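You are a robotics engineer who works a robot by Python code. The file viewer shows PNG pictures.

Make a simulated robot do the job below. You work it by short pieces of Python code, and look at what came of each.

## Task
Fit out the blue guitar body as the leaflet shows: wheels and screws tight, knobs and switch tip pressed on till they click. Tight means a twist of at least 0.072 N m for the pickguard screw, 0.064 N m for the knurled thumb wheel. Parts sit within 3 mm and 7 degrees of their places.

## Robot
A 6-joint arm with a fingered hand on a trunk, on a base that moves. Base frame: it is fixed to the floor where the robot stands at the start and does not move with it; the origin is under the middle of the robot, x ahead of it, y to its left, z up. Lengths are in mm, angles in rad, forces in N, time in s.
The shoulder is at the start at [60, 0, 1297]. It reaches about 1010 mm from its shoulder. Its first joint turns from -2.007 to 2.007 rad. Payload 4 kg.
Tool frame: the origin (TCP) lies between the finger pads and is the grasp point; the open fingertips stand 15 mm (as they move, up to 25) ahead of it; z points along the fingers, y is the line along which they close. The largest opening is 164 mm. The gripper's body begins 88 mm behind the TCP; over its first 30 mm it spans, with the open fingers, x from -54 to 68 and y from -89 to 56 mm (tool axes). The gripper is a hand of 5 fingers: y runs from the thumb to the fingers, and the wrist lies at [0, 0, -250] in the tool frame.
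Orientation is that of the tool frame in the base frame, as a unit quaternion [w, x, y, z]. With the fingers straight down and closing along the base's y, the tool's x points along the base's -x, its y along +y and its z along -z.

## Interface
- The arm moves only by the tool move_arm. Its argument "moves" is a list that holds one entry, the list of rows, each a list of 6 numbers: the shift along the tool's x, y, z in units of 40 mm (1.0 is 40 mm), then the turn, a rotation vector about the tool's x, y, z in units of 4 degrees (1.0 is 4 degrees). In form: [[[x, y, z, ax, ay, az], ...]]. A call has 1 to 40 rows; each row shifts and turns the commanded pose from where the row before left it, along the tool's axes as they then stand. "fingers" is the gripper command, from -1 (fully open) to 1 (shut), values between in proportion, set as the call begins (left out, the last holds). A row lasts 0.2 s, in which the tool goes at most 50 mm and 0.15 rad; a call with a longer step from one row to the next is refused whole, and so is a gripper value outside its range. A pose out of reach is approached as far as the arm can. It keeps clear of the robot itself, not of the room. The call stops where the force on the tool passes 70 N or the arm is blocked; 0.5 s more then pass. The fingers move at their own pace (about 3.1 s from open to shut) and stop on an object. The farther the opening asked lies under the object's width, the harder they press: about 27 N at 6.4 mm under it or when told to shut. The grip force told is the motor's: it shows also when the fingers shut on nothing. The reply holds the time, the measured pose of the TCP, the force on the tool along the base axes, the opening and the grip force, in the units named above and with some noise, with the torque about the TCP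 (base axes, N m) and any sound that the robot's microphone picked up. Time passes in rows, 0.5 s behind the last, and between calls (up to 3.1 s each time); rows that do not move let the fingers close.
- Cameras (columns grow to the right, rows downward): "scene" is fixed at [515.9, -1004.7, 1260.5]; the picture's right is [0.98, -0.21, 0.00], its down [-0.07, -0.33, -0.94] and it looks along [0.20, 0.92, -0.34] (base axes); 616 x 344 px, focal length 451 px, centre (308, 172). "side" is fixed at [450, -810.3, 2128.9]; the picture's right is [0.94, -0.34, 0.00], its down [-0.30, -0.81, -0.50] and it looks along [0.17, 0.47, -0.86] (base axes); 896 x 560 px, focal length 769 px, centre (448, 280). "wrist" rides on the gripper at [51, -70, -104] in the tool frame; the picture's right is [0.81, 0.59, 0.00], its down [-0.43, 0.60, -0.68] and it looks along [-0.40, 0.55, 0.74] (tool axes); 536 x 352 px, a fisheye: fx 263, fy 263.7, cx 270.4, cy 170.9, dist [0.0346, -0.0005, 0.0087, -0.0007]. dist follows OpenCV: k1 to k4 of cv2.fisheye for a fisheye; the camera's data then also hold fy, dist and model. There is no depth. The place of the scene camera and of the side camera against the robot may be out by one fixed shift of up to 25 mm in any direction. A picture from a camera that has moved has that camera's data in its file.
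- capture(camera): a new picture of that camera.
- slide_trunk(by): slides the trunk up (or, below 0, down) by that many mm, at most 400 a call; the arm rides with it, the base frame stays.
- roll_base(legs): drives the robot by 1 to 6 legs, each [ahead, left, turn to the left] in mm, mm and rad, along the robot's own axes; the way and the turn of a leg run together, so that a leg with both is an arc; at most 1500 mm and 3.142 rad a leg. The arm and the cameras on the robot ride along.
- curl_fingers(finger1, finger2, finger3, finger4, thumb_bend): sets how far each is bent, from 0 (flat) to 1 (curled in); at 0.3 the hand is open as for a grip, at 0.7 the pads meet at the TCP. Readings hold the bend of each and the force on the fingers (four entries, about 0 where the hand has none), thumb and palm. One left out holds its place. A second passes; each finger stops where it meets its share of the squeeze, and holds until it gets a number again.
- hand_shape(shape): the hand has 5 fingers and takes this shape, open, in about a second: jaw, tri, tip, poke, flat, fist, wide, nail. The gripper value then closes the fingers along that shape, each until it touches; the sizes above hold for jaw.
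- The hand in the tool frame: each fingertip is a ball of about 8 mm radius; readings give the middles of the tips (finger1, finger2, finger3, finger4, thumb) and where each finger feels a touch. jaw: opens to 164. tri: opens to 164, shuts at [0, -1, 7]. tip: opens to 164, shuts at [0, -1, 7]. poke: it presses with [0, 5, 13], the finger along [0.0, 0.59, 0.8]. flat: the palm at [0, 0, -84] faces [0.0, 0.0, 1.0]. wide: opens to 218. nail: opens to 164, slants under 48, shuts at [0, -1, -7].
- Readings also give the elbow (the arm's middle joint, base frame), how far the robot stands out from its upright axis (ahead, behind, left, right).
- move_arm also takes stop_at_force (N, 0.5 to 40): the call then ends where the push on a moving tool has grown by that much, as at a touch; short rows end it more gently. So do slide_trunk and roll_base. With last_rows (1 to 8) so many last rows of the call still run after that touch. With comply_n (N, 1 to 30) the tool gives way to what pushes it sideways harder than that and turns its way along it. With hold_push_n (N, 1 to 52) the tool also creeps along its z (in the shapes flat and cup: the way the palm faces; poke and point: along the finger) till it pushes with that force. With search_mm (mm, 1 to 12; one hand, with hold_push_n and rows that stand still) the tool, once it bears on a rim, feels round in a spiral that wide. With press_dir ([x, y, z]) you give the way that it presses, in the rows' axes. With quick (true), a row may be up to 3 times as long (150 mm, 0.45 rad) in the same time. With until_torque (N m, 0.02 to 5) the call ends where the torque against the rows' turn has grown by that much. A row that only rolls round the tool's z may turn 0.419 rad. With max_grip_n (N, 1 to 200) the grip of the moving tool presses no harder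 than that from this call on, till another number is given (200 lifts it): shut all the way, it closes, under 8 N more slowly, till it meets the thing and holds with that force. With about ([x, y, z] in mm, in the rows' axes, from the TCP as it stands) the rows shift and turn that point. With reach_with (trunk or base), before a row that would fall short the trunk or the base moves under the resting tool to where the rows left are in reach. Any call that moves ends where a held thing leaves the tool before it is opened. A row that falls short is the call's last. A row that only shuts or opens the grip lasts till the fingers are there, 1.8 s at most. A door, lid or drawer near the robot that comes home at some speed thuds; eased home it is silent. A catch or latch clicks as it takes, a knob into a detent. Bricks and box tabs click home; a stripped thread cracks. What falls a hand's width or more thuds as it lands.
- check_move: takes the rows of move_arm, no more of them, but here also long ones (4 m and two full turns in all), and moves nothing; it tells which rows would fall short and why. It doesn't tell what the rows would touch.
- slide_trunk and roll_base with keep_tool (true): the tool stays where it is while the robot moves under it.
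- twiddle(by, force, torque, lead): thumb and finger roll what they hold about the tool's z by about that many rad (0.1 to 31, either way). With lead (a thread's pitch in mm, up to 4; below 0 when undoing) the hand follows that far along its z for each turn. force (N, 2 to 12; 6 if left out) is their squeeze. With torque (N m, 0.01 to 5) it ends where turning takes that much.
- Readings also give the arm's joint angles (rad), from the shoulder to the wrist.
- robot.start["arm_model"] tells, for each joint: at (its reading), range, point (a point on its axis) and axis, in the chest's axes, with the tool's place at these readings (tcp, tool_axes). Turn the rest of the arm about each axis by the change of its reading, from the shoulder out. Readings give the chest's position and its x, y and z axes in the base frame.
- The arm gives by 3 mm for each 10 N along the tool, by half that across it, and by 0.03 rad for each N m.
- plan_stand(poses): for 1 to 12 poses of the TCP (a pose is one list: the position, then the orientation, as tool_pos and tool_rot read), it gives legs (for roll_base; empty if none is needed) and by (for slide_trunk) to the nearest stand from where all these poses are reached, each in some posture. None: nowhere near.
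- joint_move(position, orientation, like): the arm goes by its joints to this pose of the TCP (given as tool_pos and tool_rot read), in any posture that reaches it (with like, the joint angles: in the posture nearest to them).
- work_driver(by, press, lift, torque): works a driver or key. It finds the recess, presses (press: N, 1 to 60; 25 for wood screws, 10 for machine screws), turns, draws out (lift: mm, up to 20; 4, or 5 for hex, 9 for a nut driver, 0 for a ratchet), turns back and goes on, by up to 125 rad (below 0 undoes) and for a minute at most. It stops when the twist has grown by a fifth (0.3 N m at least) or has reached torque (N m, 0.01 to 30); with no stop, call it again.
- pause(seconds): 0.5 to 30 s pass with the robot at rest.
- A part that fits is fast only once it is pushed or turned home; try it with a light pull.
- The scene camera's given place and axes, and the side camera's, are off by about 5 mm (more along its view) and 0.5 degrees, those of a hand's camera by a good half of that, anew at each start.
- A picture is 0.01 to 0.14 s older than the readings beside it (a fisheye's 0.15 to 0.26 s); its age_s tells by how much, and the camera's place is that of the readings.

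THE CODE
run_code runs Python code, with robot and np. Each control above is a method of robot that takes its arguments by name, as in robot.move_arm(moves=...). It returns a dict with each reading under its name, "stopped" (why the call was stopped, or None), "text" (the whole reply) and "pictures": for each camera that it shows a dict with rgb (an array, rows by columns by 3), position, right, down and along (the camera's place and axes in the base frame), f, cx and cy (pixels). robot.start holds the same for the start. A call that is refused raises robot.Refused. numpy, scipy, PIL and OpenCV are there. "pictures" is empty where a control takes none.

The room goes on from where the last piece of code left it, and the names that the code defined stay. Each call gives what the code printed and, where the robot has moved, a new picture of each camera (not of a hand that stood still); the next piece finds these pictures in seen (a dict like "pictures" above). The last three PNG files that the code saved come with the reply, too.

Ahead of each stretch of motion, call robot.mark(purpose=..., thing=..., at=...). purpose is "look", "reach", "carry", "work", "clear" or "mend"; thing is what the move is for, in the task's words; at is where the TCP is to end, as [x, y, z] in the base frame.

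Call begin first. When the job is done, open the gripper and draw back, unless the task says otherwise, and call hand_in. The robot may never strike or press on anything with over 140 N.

Request:
begin()

```text
The code runs in /workdir/runs/start0.
t: 0.0
tool_pos: [431.9, -286.7, 1190.5]
tool_rot: [-0.001, 0.0, 1.0, 0.001]
wrist_force: [0.9, 0.4, 0.3]
wrist_torque: [-0.01, 0.05, -0.02]
finger_gap: 164.2
finger_force: 0.0
shape: jaw
bend: [0.3, 0.3, 0.3, 0.3, 0.3]
finger forces: [0.0, 0.0, 0.0, 0.1, 0.0, 0.1]
fingertips: [[85.1, -28.1, 6.6], [53.1, 72.7, 7.4], [-53.4, 73.3, 6.9], [-84.6, -27.6, 6.7], [0.1, -90.1, 7.1]]
joint angles: [0.658, 0.211, 0.0, 1.951, 0.0, 0.979, -2.229]
elbow: [146.8, -66.5, 1632.3]
trunk travel left (down, up): [-825.0, 165.0]
robot x, y, heading: [-2.3, -2.5, -0.004]
stands out: [529.0, 308.0, 308.0, 386.0]
chest position: [0.8, 0.6, 1295.7]
chest axes: [[1.0, 0.0, -0.0009], [0.0, 1.0, 0.0001], [0.0009, -0.0001, 1.0]]
at 0 s; pictures: scene, wrist, side
```

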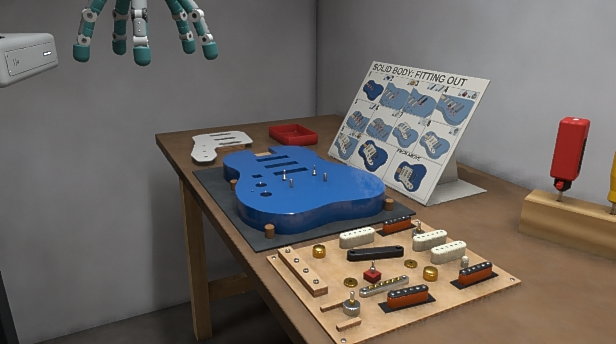

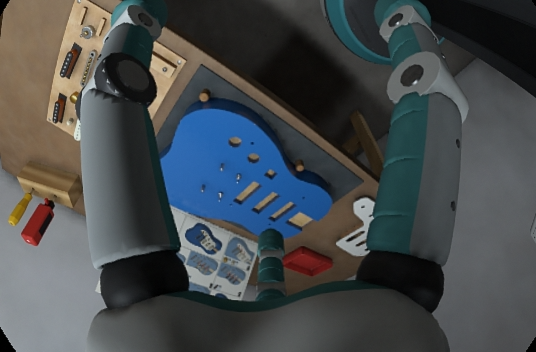

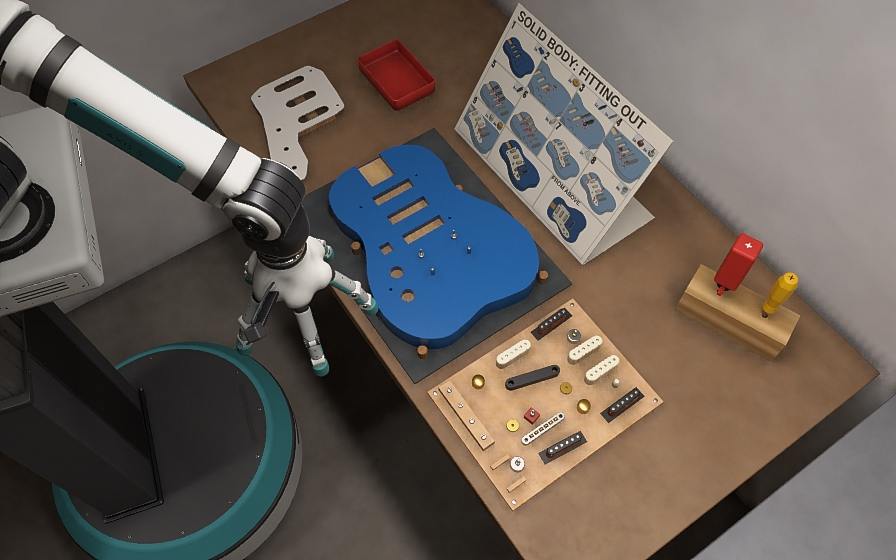

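```python
import time, cv2, os
from PIL import Image
print({k:v for k,v in robot.start.items() if k not in ('pictures','text')})
for k,p in robot.start['pictures'].items():
    print(k,{a:b for a,b in p.items() if a!='rgb'}, p['rgb'].shape)
def crop(img,box,s,name):
    x0,y0,x1,y1=box
    im=cv2.resize(img[y0:y1,x0:x1],None,fx=s,fy=s,interpolation=cv2.INTER_CUBIC)
    Image.fromarray(im).save(name)
P=robot.start['pictures']
crop(P['side']['rgb'],(440,0,690,270),4,'a.png')
crop(P['scene']['rgb'],(320,50,500,215),6,'b.png')
crop(P['side']['rgb'],(420,290,670,520),4,'c.png')
print(os.listdir('.'))
print([m for m in dir(robot) if not m.startswith('_')])
```

```text
{'stopped': None, 't': 0.0, 'tool_pos': [431.9, -286.7, 1190.5], 'tool_rot': [-0.001, 0.0, 1.0, 0.001], 'wrist_force': [0.9, 0.4, 0.3], 'wrist_torque': [-0.01, 0.05, -0.02], 'finger_gap': 164.2, 'finger_force': 0.0, 'shape': 'jaw', 'bend': [0.3, 0.3, 0.3, 0.3, 0.3], 'finger forces': [0.0, 0.0, 0.0, 0.1, 0.0, 0.1], 'fingertips': [[85.1, -28.1, 6.6], [53.1, 72.7, 7.4], [-53.4, 73.3, 6.9], [-84.6, -27.6, 6.7], [0.1, -90.1, 7.1]], 'joint angles': [0.658, 0.211, 0.0, 1.951, 0.0, 0.979, -2.229], 'elbow': [146.8, -66.5, 1632.3], 'trunk travel left (down, up)': [-825.0, 165.0], 'robot x, y, heading': [-2.3, -2.5, -0.004], 'stands out': [529.0, 308.0, 308.0, 386.0], 'chest position': [0.8, 0.6, 1295.7], 'chest axes': [[1.0, 0.0, -0.0009], [0.0, 1.0, 0.0001], [0.0009, -0.0001, 1.0]], 'arm_model': {'at': [0.65886, 0.21153, 0.0, 1.95163, -0.00017, 0.97843, -2.22948], 'range': [[-1.95477, 1.95477], [-0.31416, 2.70526], [0.0, 0.0], [0.03491, 2.56563], [-2.86234, 2.86234], [-1.41372, 1.41372], [-3.00197, 3.00197]], 'point': [[59.0, 0.1, -99.6], [58.9, 0.1, 0.4], [76.4, -13.5, 103.9], [147.3, -68.5, 337.2], [249.4, -147.5, 297.4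], [429.8, -287.2, 144.1], [429.9, -287.2, 74.1]], 'axis': [[0.0009, -0.0001, -1.0], [0.6122, 0.7907, 0.0005], [0.0, 0.0, 0.0], [0.6122, 0.7907, 0.0005], [0.6565, -0.5079, -0.5577], [0.6121, 0.7908, 0.0004], [0.0008, -0.0002, -1.0]], 'slides': [False, False, False, False, False, False, False], 'tcp': [430.0, -287.2, -105.9], 'tool_axes': [[-1.0, 0.0001, -0.0008], [0.0001, 1.0, -0.0002], [0.0008, -0.0002, -1.0]]}}
scene {'position': array([  515.9, -1004.7,  1260.5]), 'right': array([ 0.9768, -0.2142,  0.    ]), 'down': array([-0.0732, -0.3338, -0.9398]), 'along': array([ 0.2013,  0.918 , -0.3418]), 'f': 451.2, 'cx': 308.0, 'cy': 172.0, 'age_s': 0.041} (344, 616, 3)
wrist {'position': array([ 380.5, -359.5, 1293.9]), 'right': array([-0.809 ,  0.5879,  0.0016]), 'down': array([0.4337, 0.5949, 0.6768]), 'along': array([ 0.3969,  0.5482, -0.7362]), 'f': 263.0, 'cx': 270.4, 'cy': 170.9, 'fy': 263.7, 'dist': array([ 0.0346, -0.0005,  0.0087, -0.0007]), 'model': 'fisheye', 'age_s': 0.196} (352, 536, 3)
side {'position': array([ 450. , -810.3, 2128.9]), 'right': array([ 0.9393, -0.343 ,  0.    ]), 'down': array([-0.2964, -0.8117, -0.5033]), 'along': array([ 0.1726,  0.4728, -0.8641]), 'f': 769.3, 'cx': 448.0, 'cy': 280.0, 'age_s': 0.018} (560, 896, 3)
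['now.json', '.link', '.new', 'a.png', '.mark', 'c.png', '.shown', 'printed.txt', 'pics', 'b.png']
['Refused', 'start']
at 0 s; pictures: a.png, b.png, c.png
```

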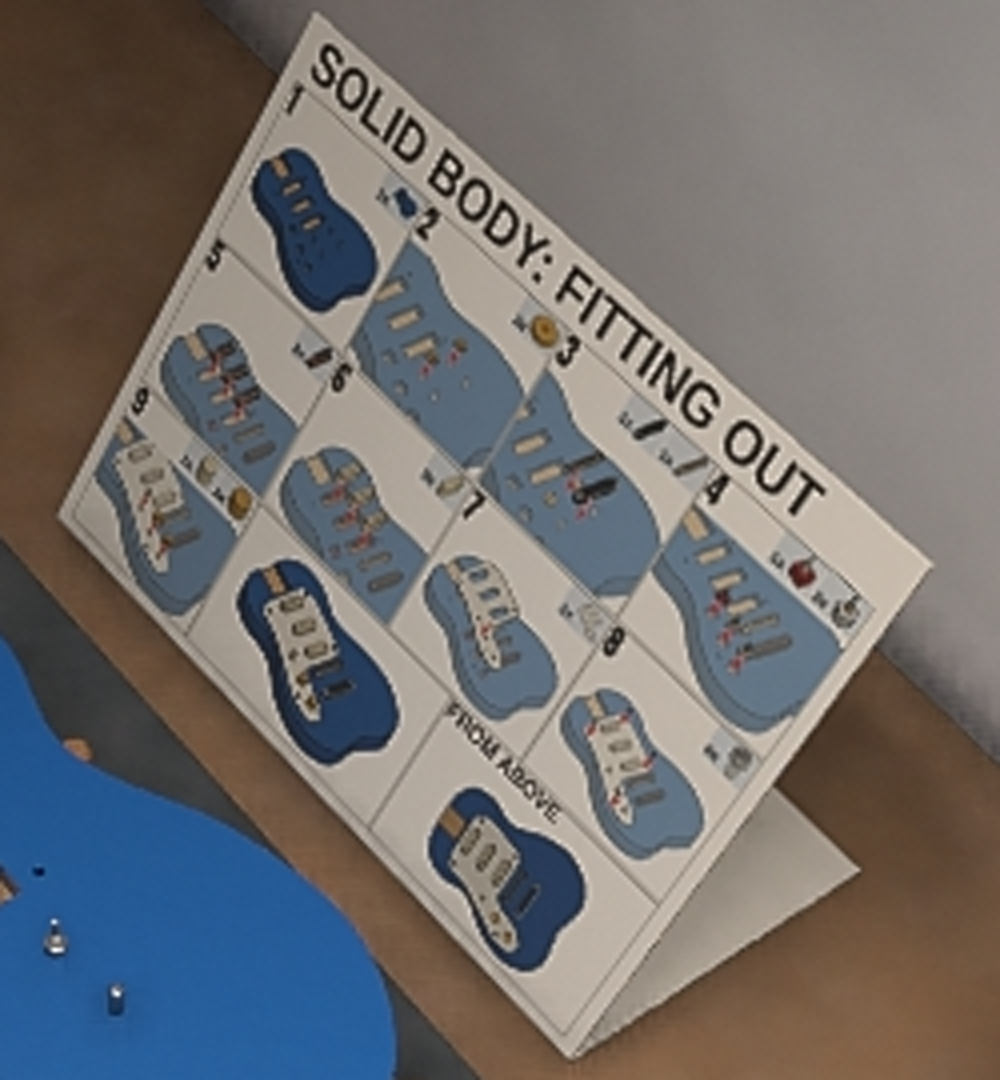

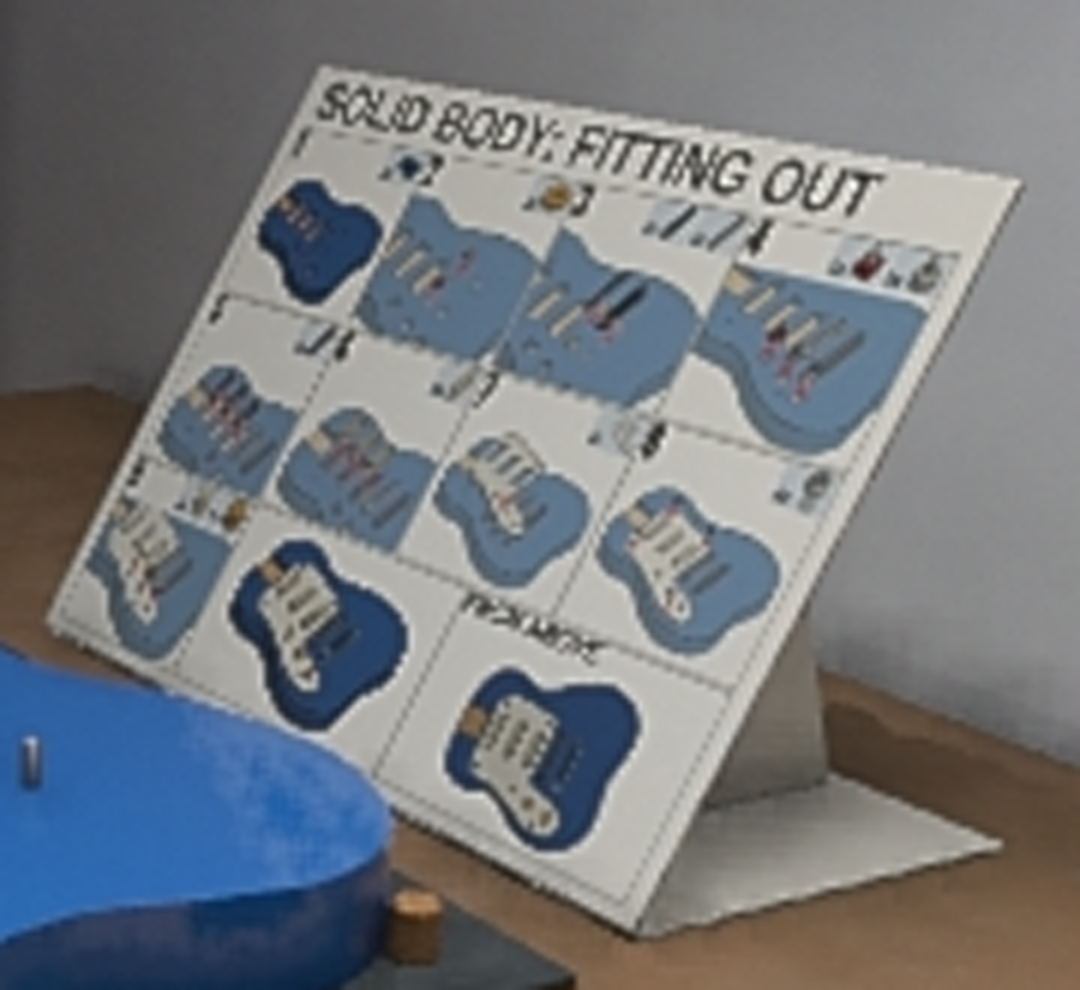

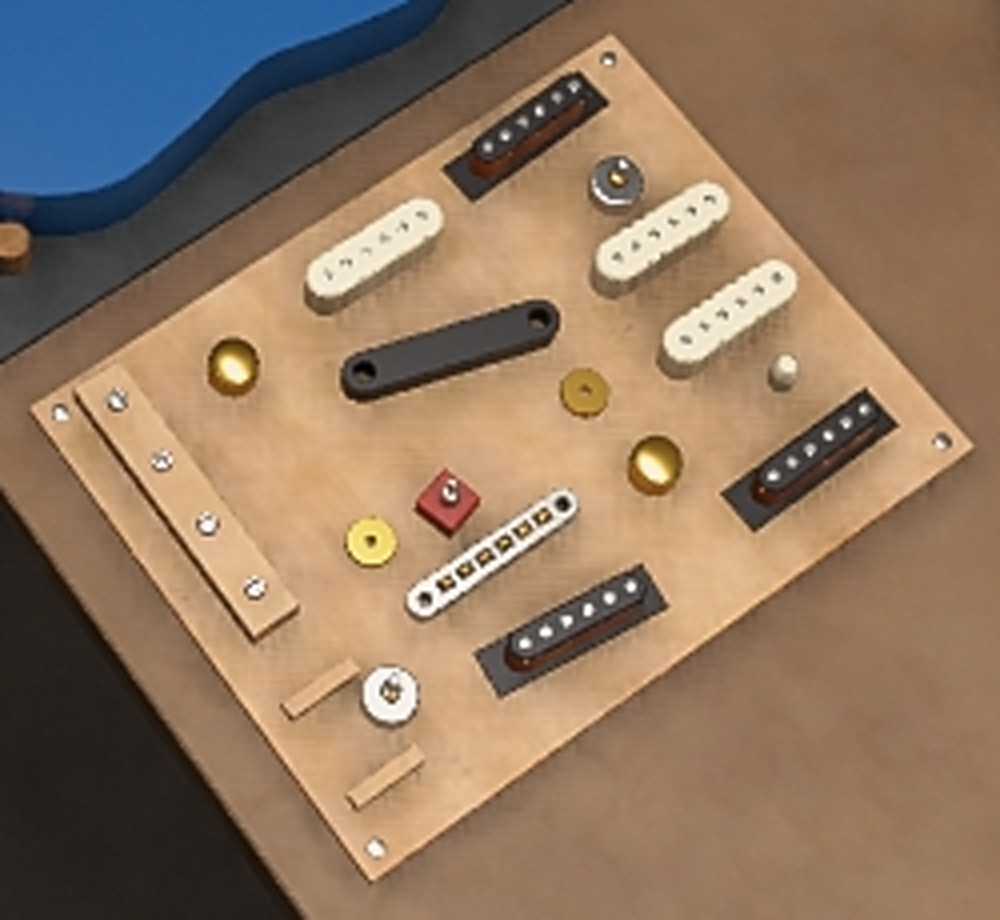

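```python
def cap(cam,n=1):
    ims=[];p=None
    for i in range(n):
        r=robot.capture(camera=cam)
        p=r['pictures'][cam]
        ims.append(p['rgb'].astype(np.float32))
    q=dict(p); q['stack']=np.array(ims); q['f32']=np.mean(ims,0); q['rgb']=np.clip(q['f32']+0.5,0,255).astype(np.uint8)
    q['r']={k:v for k,v in r.items() if k!='pictures'}
    return q
t0=time.time()
S0=cap('side',12); C0=cap('scene',12); W0=cap('wrist',8)
print(time.time()-t0, S0['r'])
for q in (S0,C0,W0): print(q['stack'].std(0).mean())
def rect(img,pts,size,name):
    w,h=size
    H=cv2.getPerspectiveTransform(np.float32(pts),np.float32([[0,0],[w,0],[w,h],[0,h]]))
    im=cv2.warpPerspective(img,H,(w,h),flags=cv2.INTER_LANCZOS4)
    Image.fromarray(np.clip(im,0,255).astype(np.uint8)).save(name); return im
def u(p,o,s): return [(p[0]+.5)/s-.5+o[0],(p[1]+.5)/s-.5+o[1]]
a=rect(S0['f32'],[u(p,(440,0),4) for p in [(316,12),(932,565),(573,1058),(58,516)]],(1400,1100),'a.png')
b=rect(C0['f32'],[u(p,(320,50),6) for p in [(322,66),(1024,180),(640,938),(47,622)]],(1400,1100),'b.png')
crop(S0['rgb'],(230,30,580,370),3,'c.png')
```

```text
17.453831911087036 {'stopped': None, 'text': 'taken', 'taken': ''}
0.71639246
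0.7168441
3.070959
at 0 s; pictures: a.png, b.png, c.png
```

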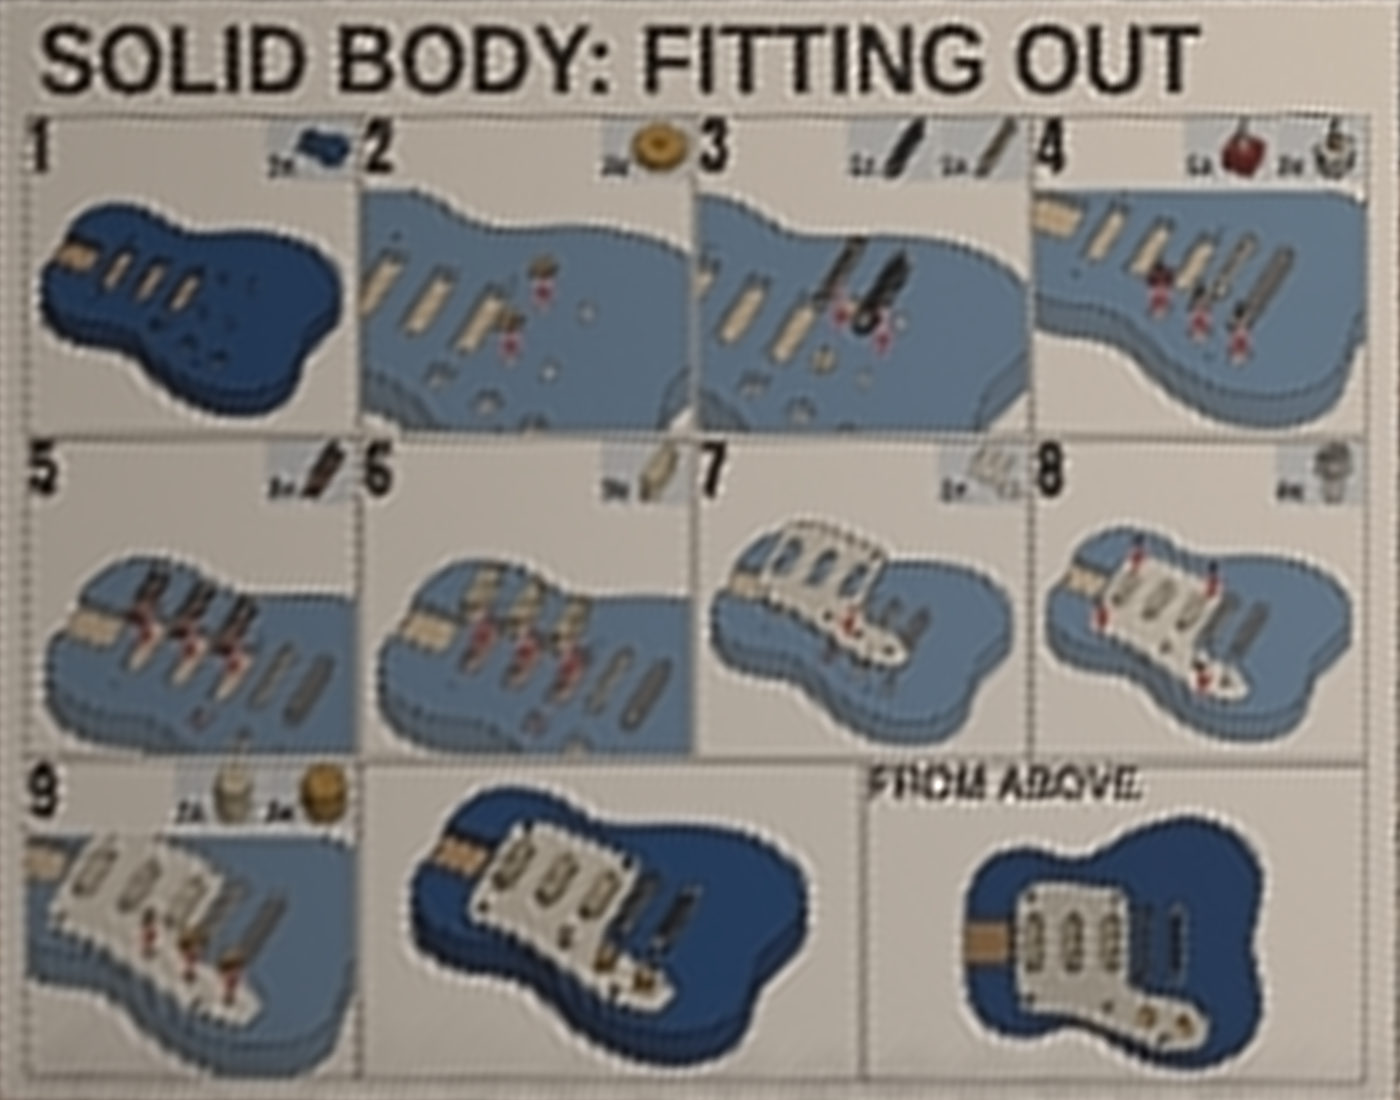

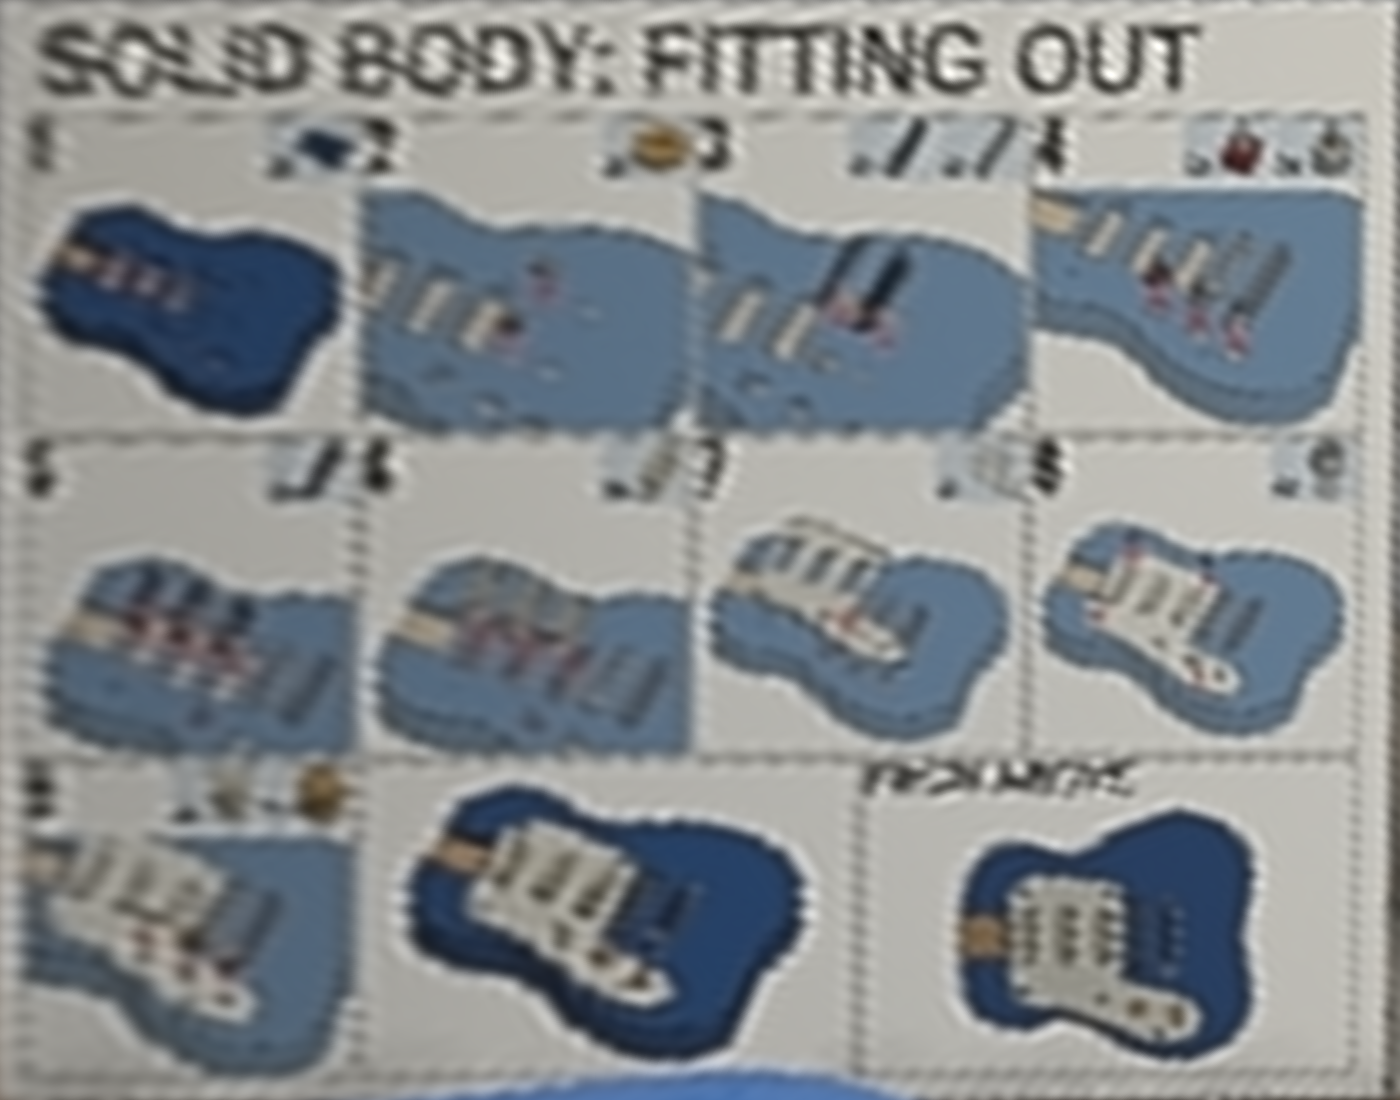

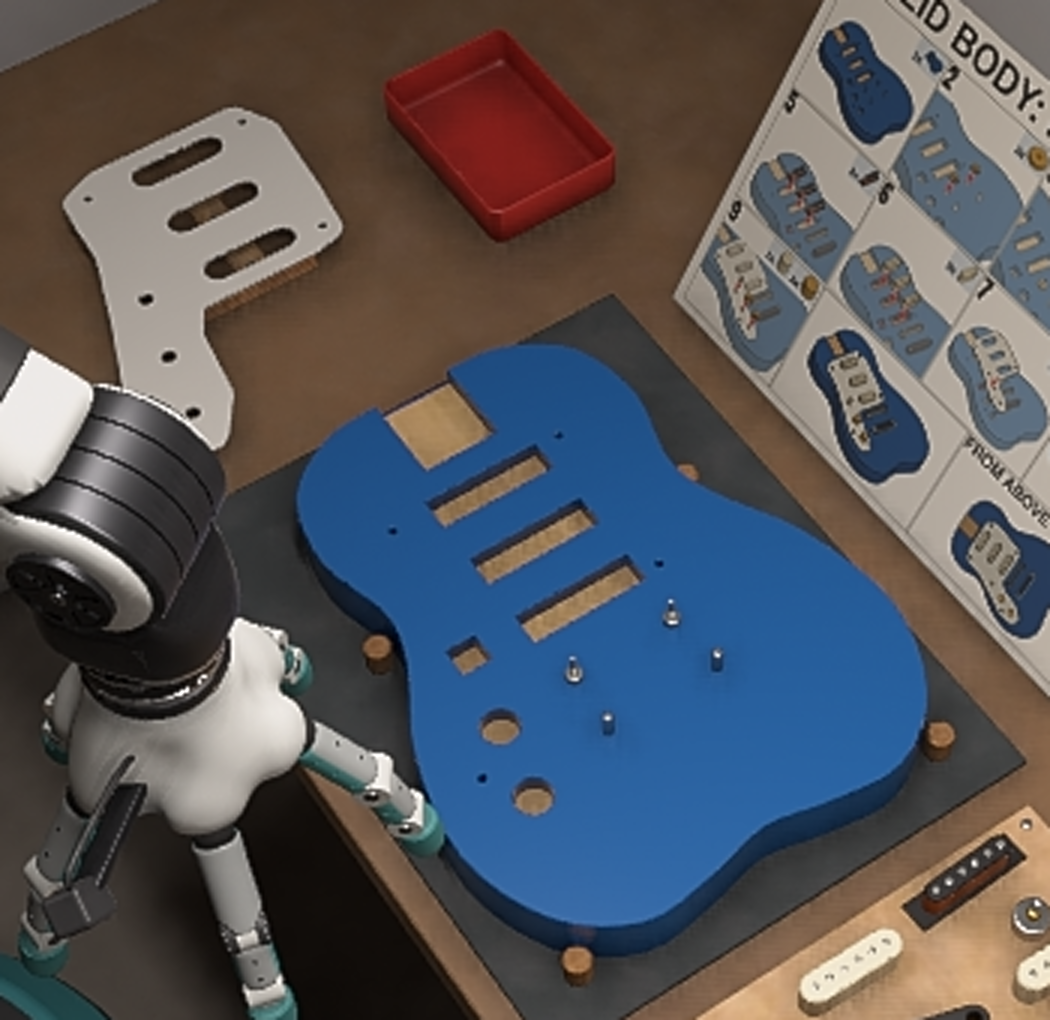

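```python
import pickle
for q in (S0,C0,W0): q.pop('stack',None)
def cropg(img,box,s,name,grid=10,gain=1.0):
    x0,y0,x1,y1=box
    im=cv2.resize(np.clip(img[y0:y1,x0:x1].astype(np.float32)*gain,0,255),None,fx=s,fy=s,interpolation=cv2.INTER_CUBIC)
    im=np.clip(im,0,255).astype(np.uint8).copy()
    if grid:
        for x in range((x0//grid+1)*grid,x1,grid):
            X=int((x-x0+.5)*s); cv2.line(im,(X,0),(X,8),(255,255,0),1); cv2.putText(im,str(x),(X-12,20),0,0.35,(255,255,0),1)
        for y in range((y0//grid+1)*grid,y1,grid):
            Y=int((y-y0+.5)*s); cv2.line(im,(0,Y),(8,Y),(255,255,0),1); cv2.putText(im,str(y),(10,Y+4),0,0.35,(255,255,0),1)
    if name: Image.fromarray(im).save(name)
    return im
cropg(C0['f32'],(260,205,530,344),5,'a.png')
cropg(C0['f32'],(180,115,400,260),6,'b.png')
im1=cropg(C0['f32'],(506,105,616,265),5,None); im2=cropg(S0['f32'],(665,215,825,375),5,None)
Image.fromarray(np.hstack([im1,im2])).save('c.png')
```

```text
at 0 s; pictures: a.png, b.png, c.png
```

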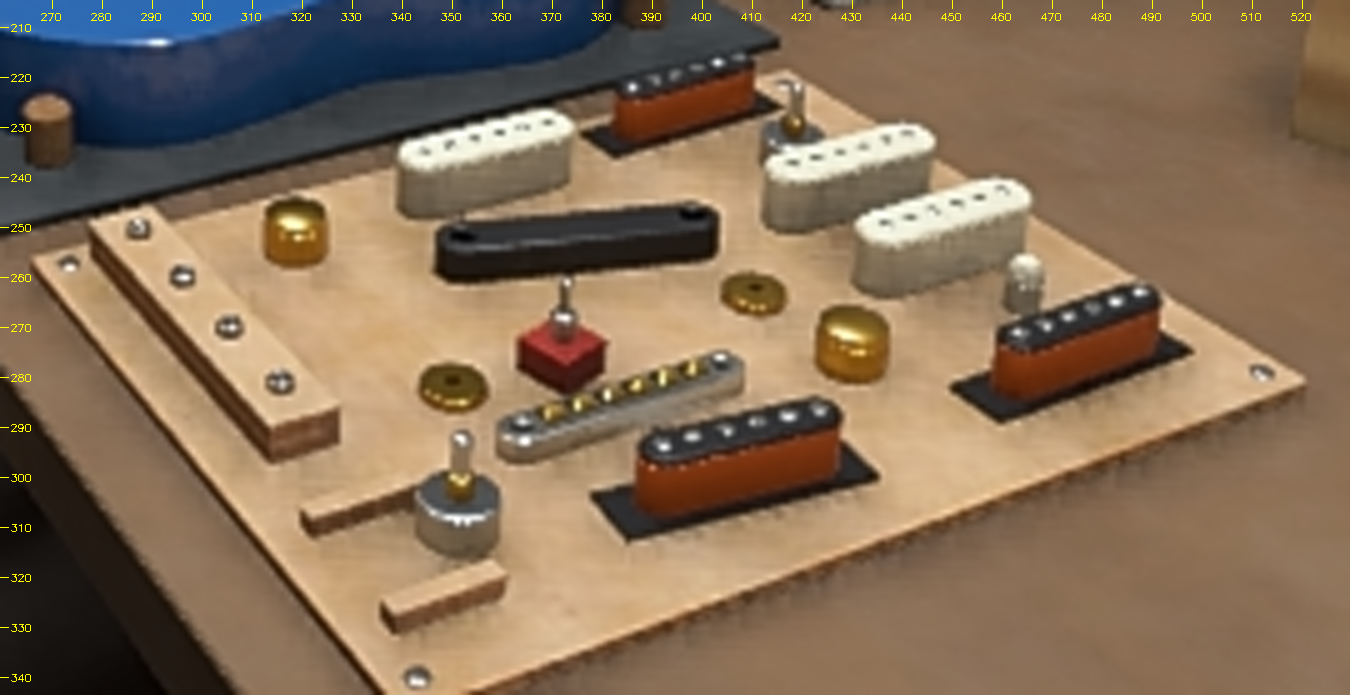

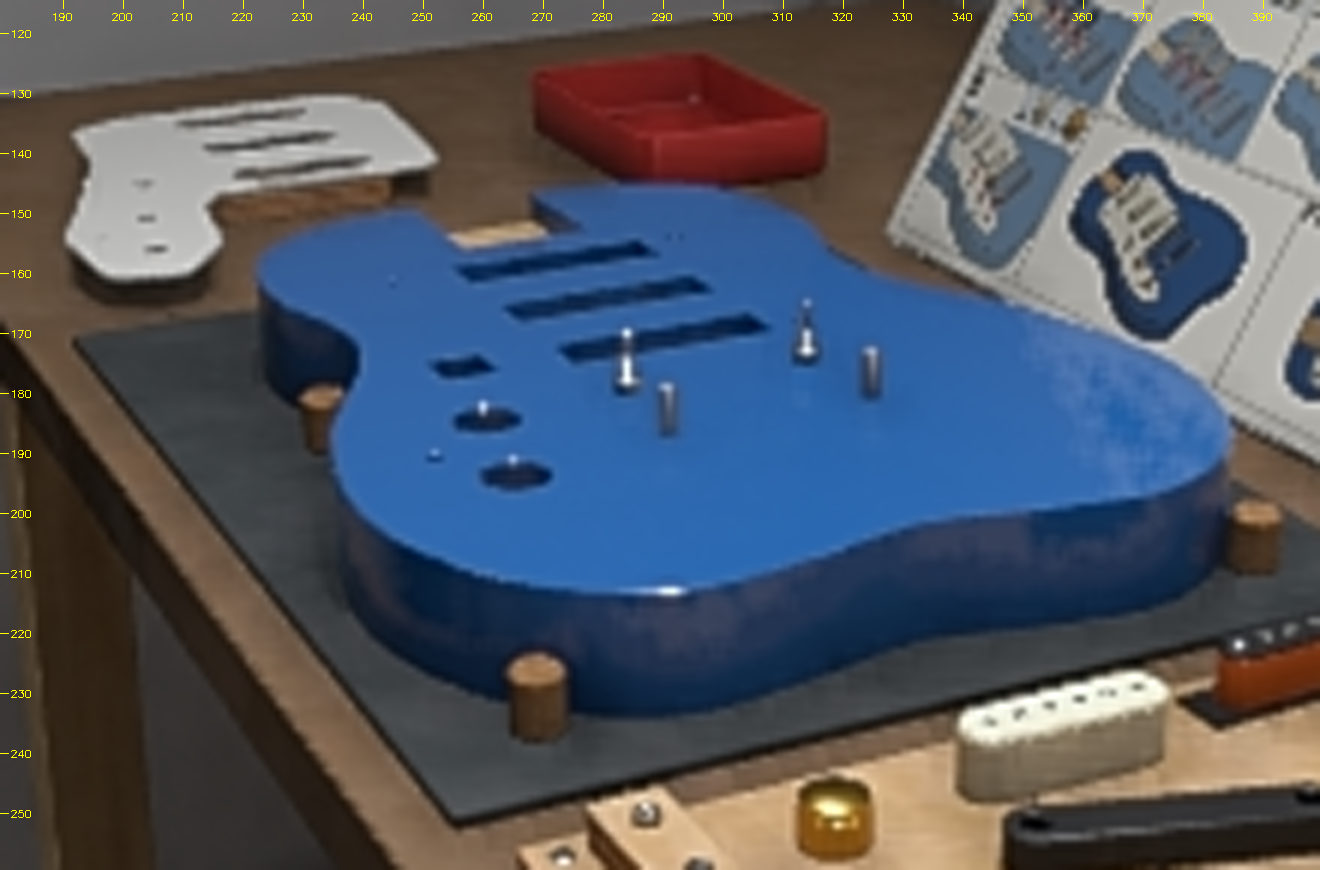

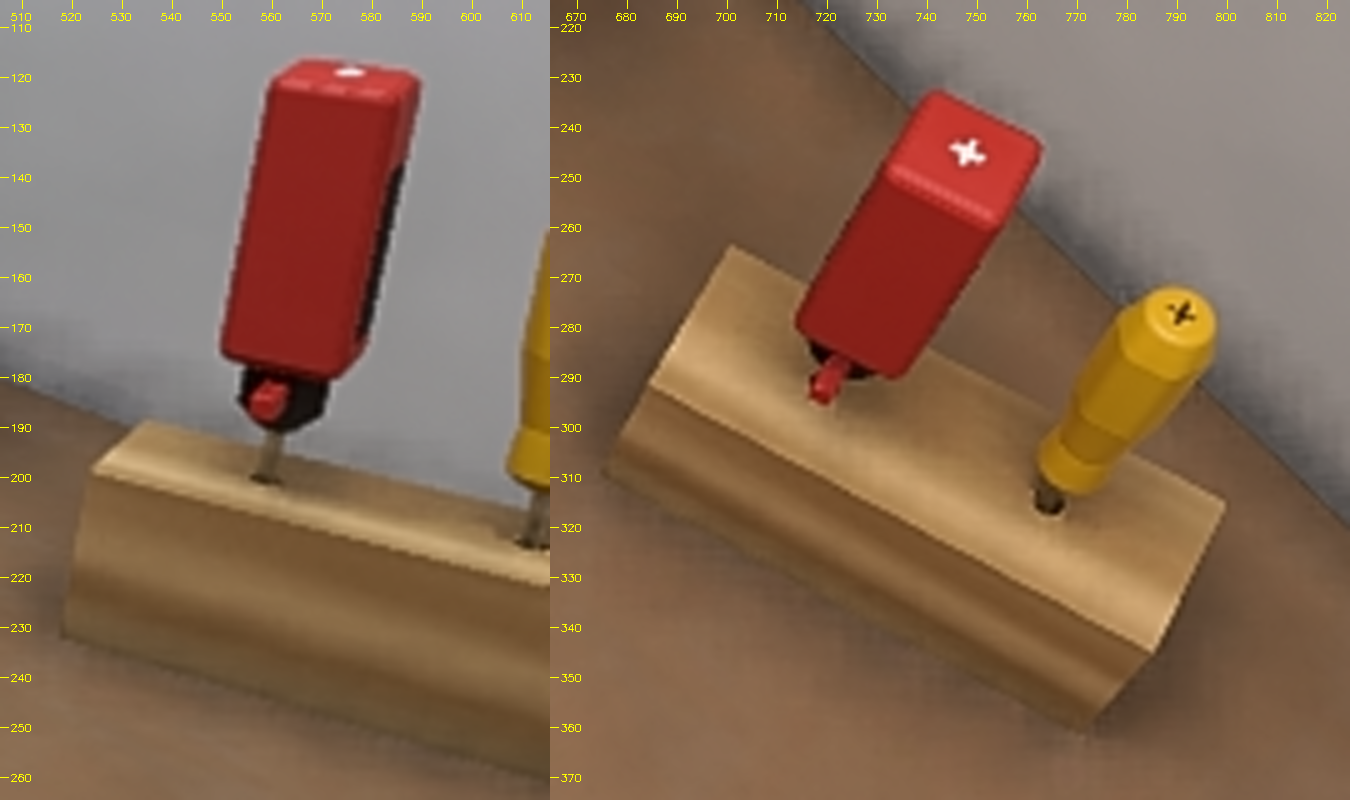

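```python
cropg(S0['f32'],(340,145,490,315),7,'a.png')
cropg(S0['f32'],(420,290,670,520),5,'b.png')
cropg(W0['f32'],(0,0,400,300),3.5,'c.png',grid=20,gain=1.3)
```

```text
at 0 s; pictures: a.png, b.png, c.png
```

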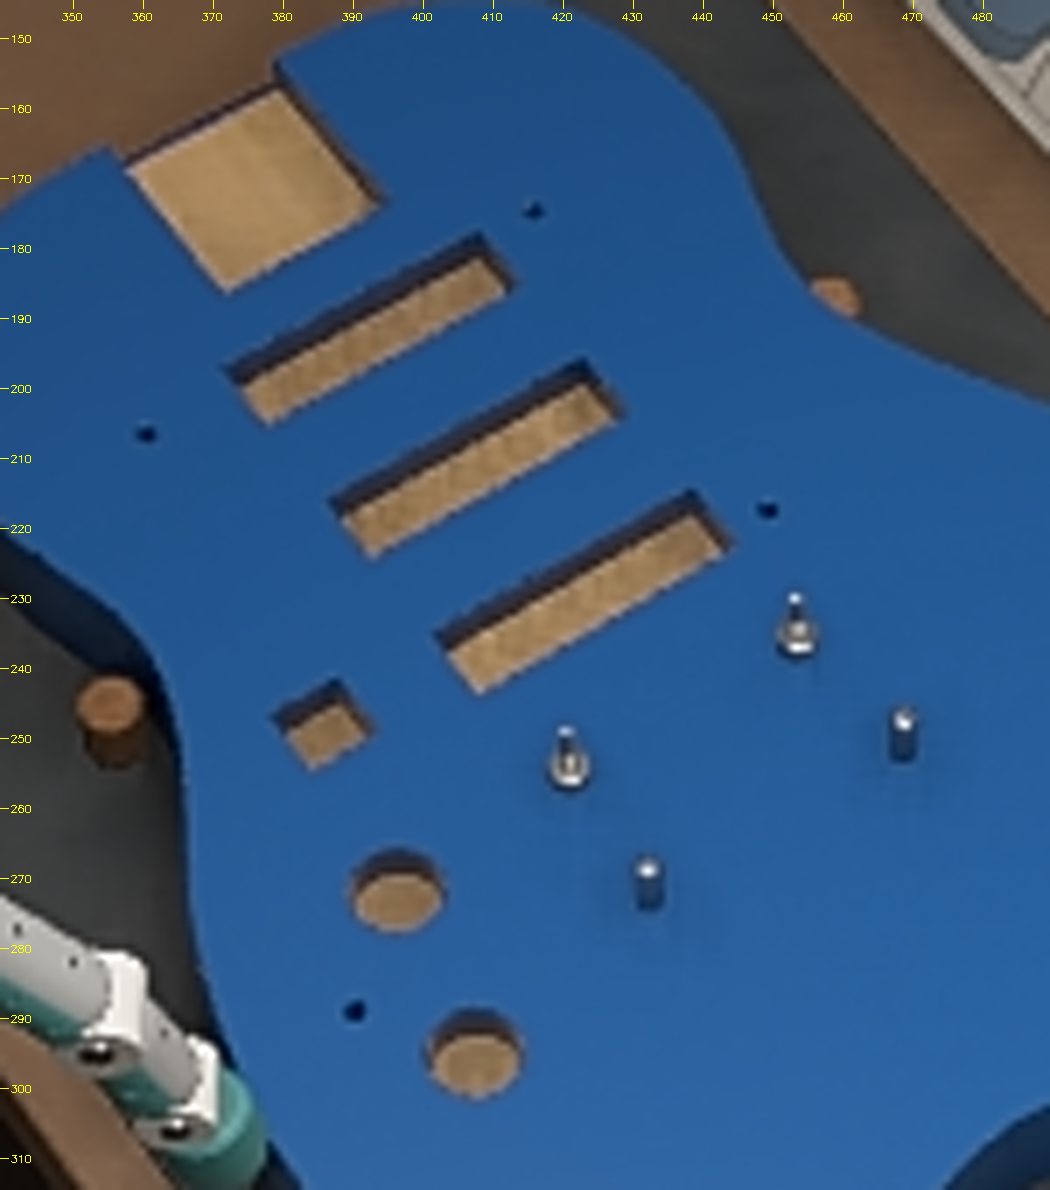

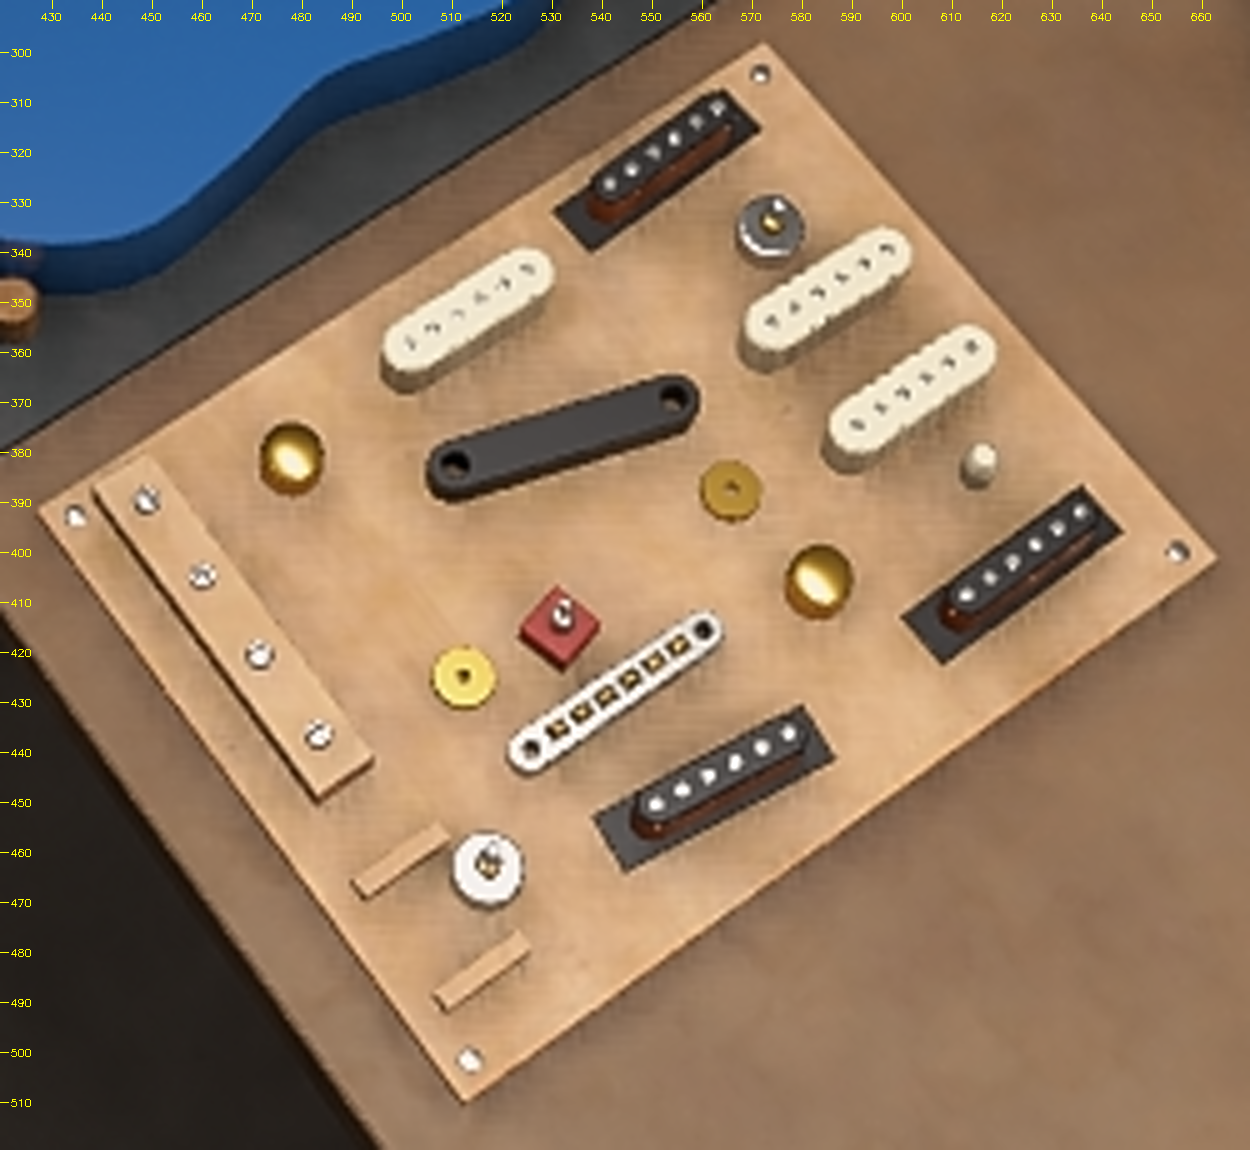

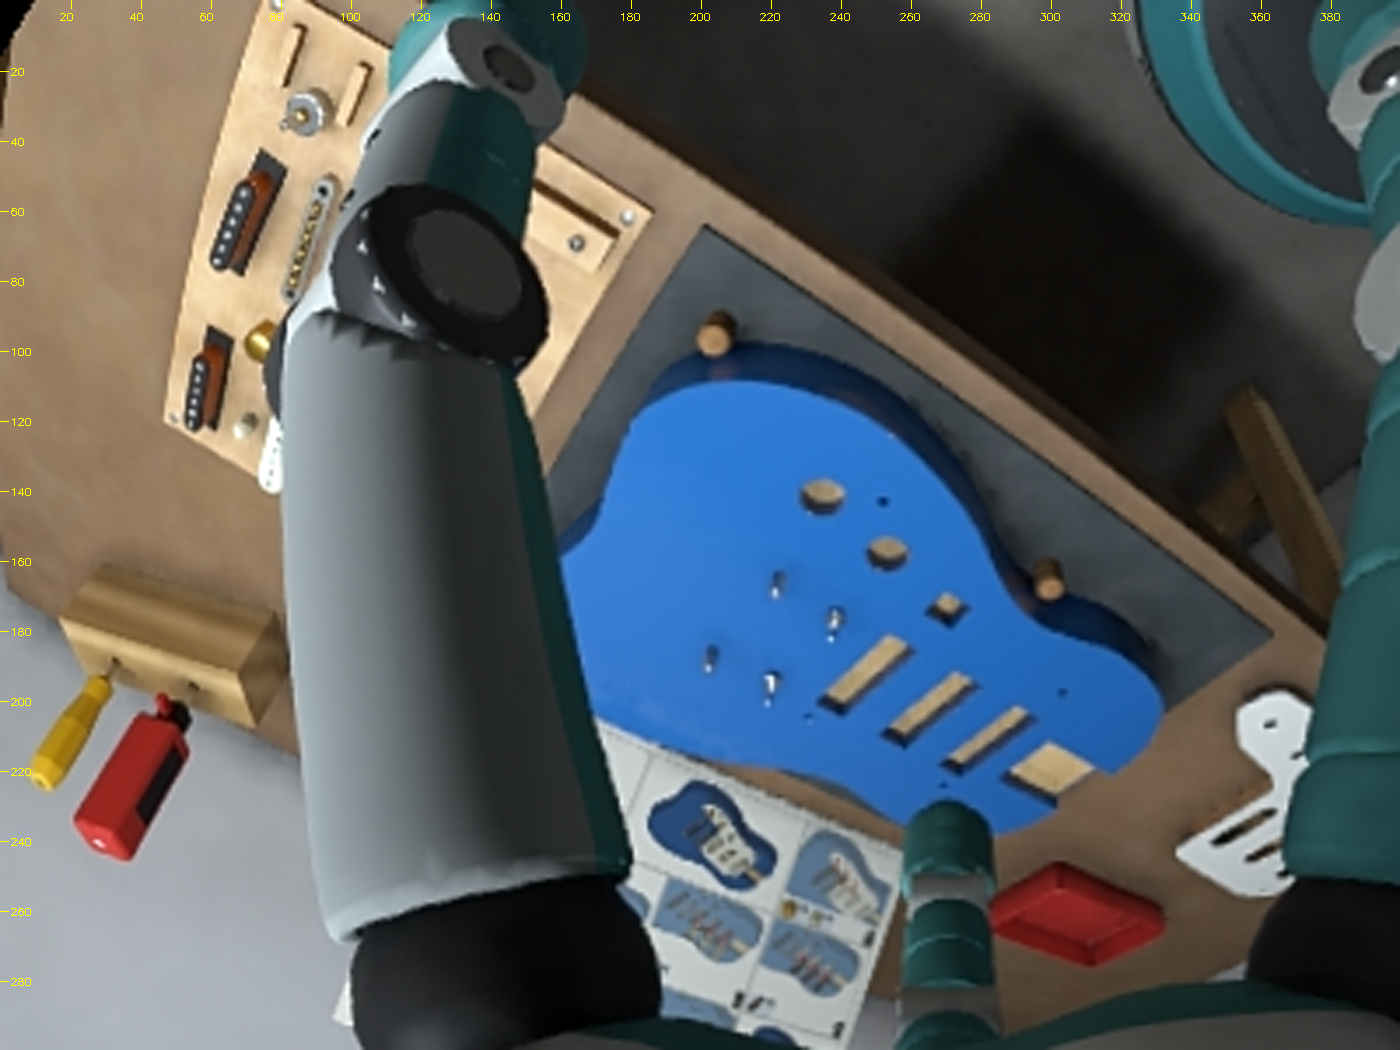

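```python
from scipy.spatial.transform import Rotation as Rot
from scipy.optimize import least_squares
np.set_printoptions(precision=2,suppress=True,linewidth=160)
def q2R(q): return Rot.from_quat([q[1],q[2],q[3],q[0]]).as_matrix()
def R2q(R):
    q=Rot.from_matrix(R).as_quat(); return [q[3],q[0],q[1],q[2]]
def orth(M):
    U,_,V=np.linalg.svd(M); return U@V
class Cam:
    def __init__(s,p=None,**k):
        if p is not None:
            s.c=np.array(p['position'],float); s.R=orth(np.array([p['right'],p['down'],p['along']],float).T)
            s.f=p['f']; s.fy=p.get('fy',p['f']); s.cx=p['cx']; s.cy=p['cy']; s.dist=p.get('dist',None)
            if s.dist is not None: s.cx+=.5; s.cy+=.5
        s.__dict__.update(k)
    def copy(s,**k):
        c=Cam(); c.__dict__.update(s.__dict__); c.__dict__.update(k); return c
    def proj(s,X):
        X=np.asarray(X,float); Y=(X-s.c)@s.R
        if s.dist is None:
            return np.stack([s.cx+s.f*Y[...,0]/Y[...,2], s.cy+s.fy*Y[...,1]/Y[...,2]],-1)
        r=np.hypot(Y[...,0],Y[...,1])+1e-12; th=np.arctan2(r,Y[...,2]); k=s.dist; t2=th*th
        td=th*(1+t2*(k[0]+t2*(k[1]+t2*(k[2]+t2*k[3]))))
        return np.stack([s.cx+s.f*td*Y[...,0]/r, s.cy+s.fy*td*Y[...,1]/r],-1)
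    def ray(s,uv):
        uv=np.asarray(uv,float); a=(uv[...,0]-s.cx)/s.f; b=(uv[...,1]-s.cy)/s.fy
        if s.dist is None: d=np.stack([a,b,np.ones_like(a)],-1)
        else:
            td=np.hypot(a,b)+1e-12; th=td.copy(); k=s.dist
            for i in range(25):
                t2=th*th; th=td/(1+t2*(k[0]+t2*(k[1]+t2*(k[2]+t2*k[3]))))
            d=np.stack([np.sin(th)*a/td,np.sin(th)*b/td,np.cos(th)],-1)
        d=d@s.R.T; return d/np.linalg.norm(d,axis=-1,keepdims=True)
    def onz(s,uv,z):
        d=s.ray(uv); t=(z-s.c[2])/d[...,2]; return s.c+d*t[...,None]
def tri(obs):
    A=np.zeros((3,3)); b=np.zeros(3)
    for c,uv in obs:
        d=c.ray(uv); M=np.eye(3)-np.outer(d,d); A+=M; b+=M@c.c
    X=np.linalg.solve(A,b)
    X=least_squares(lambda X:np.concatenate([c.proj(X)-uv for c,uv in obs]),X).x
    return X
side0=Cam(S0); scene0=Cam(C0); w0=Cam(W0)
print(W0['position'],W0['right'],W0['down'],W0['along'])
st=robot.start; Rt=q2R(st['tool_rot']); pt=np.array(st['tool_pos'])
tips=pt+np.array(st['fingertips'])@Rt.T
print(tips); print(scene0.proj(tips)); print(side0.proj(tips)); print(w0.proj(tips))
print('mount',(w0.c-pt)@Rt, (Rt.T@w0.R).T)
cropg(C0['f32'],(60,0,230,75),8,'a.png')
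cropg(S0['f32'],(225,225,390,385),7,'b.png')
cropg(S0['f32'],(240,30,450,200),6,'c.png')
```

```text
[ 380.5 -359.5 1293.9] [-0.81  0.59  0.  ] [0.43 0.59 0.68] [ 0.4   0.55 -0.74]
[[ 346.79 -314.79 1184.01]
 [ 378.79 -213.99 1183.35]
 [ 485.29 -213.39 1183.64]
 [ 516.49 -314.29 1183.58]
 [ 431.79 -376.79 1183.22]]
[[ 82.22  66.63]
 [119.14  59.03]
 [187.48  57.35]
 [207.32  63.86]
 [141.15  71.25]]
[[249.23 357.43]
 [255.86 289.2 ]
 [328.56 266.63]
 [370.07 318.71]
 [322.84 377.76]]
[[397.88  22.59]
 [402.21 188.1 ]
 [272.1  244.72]
 [143.37 188.54]
 [147.68  21.34]]
mount [  51.61  -72.59 -103.44] [[ 0.81  0.59  0.  ]
 [-0.43  0.6  -0.68]
 [-0.4   0.55  0.74]]
at 0 s; pictures: a.png, b.png, c.png
```

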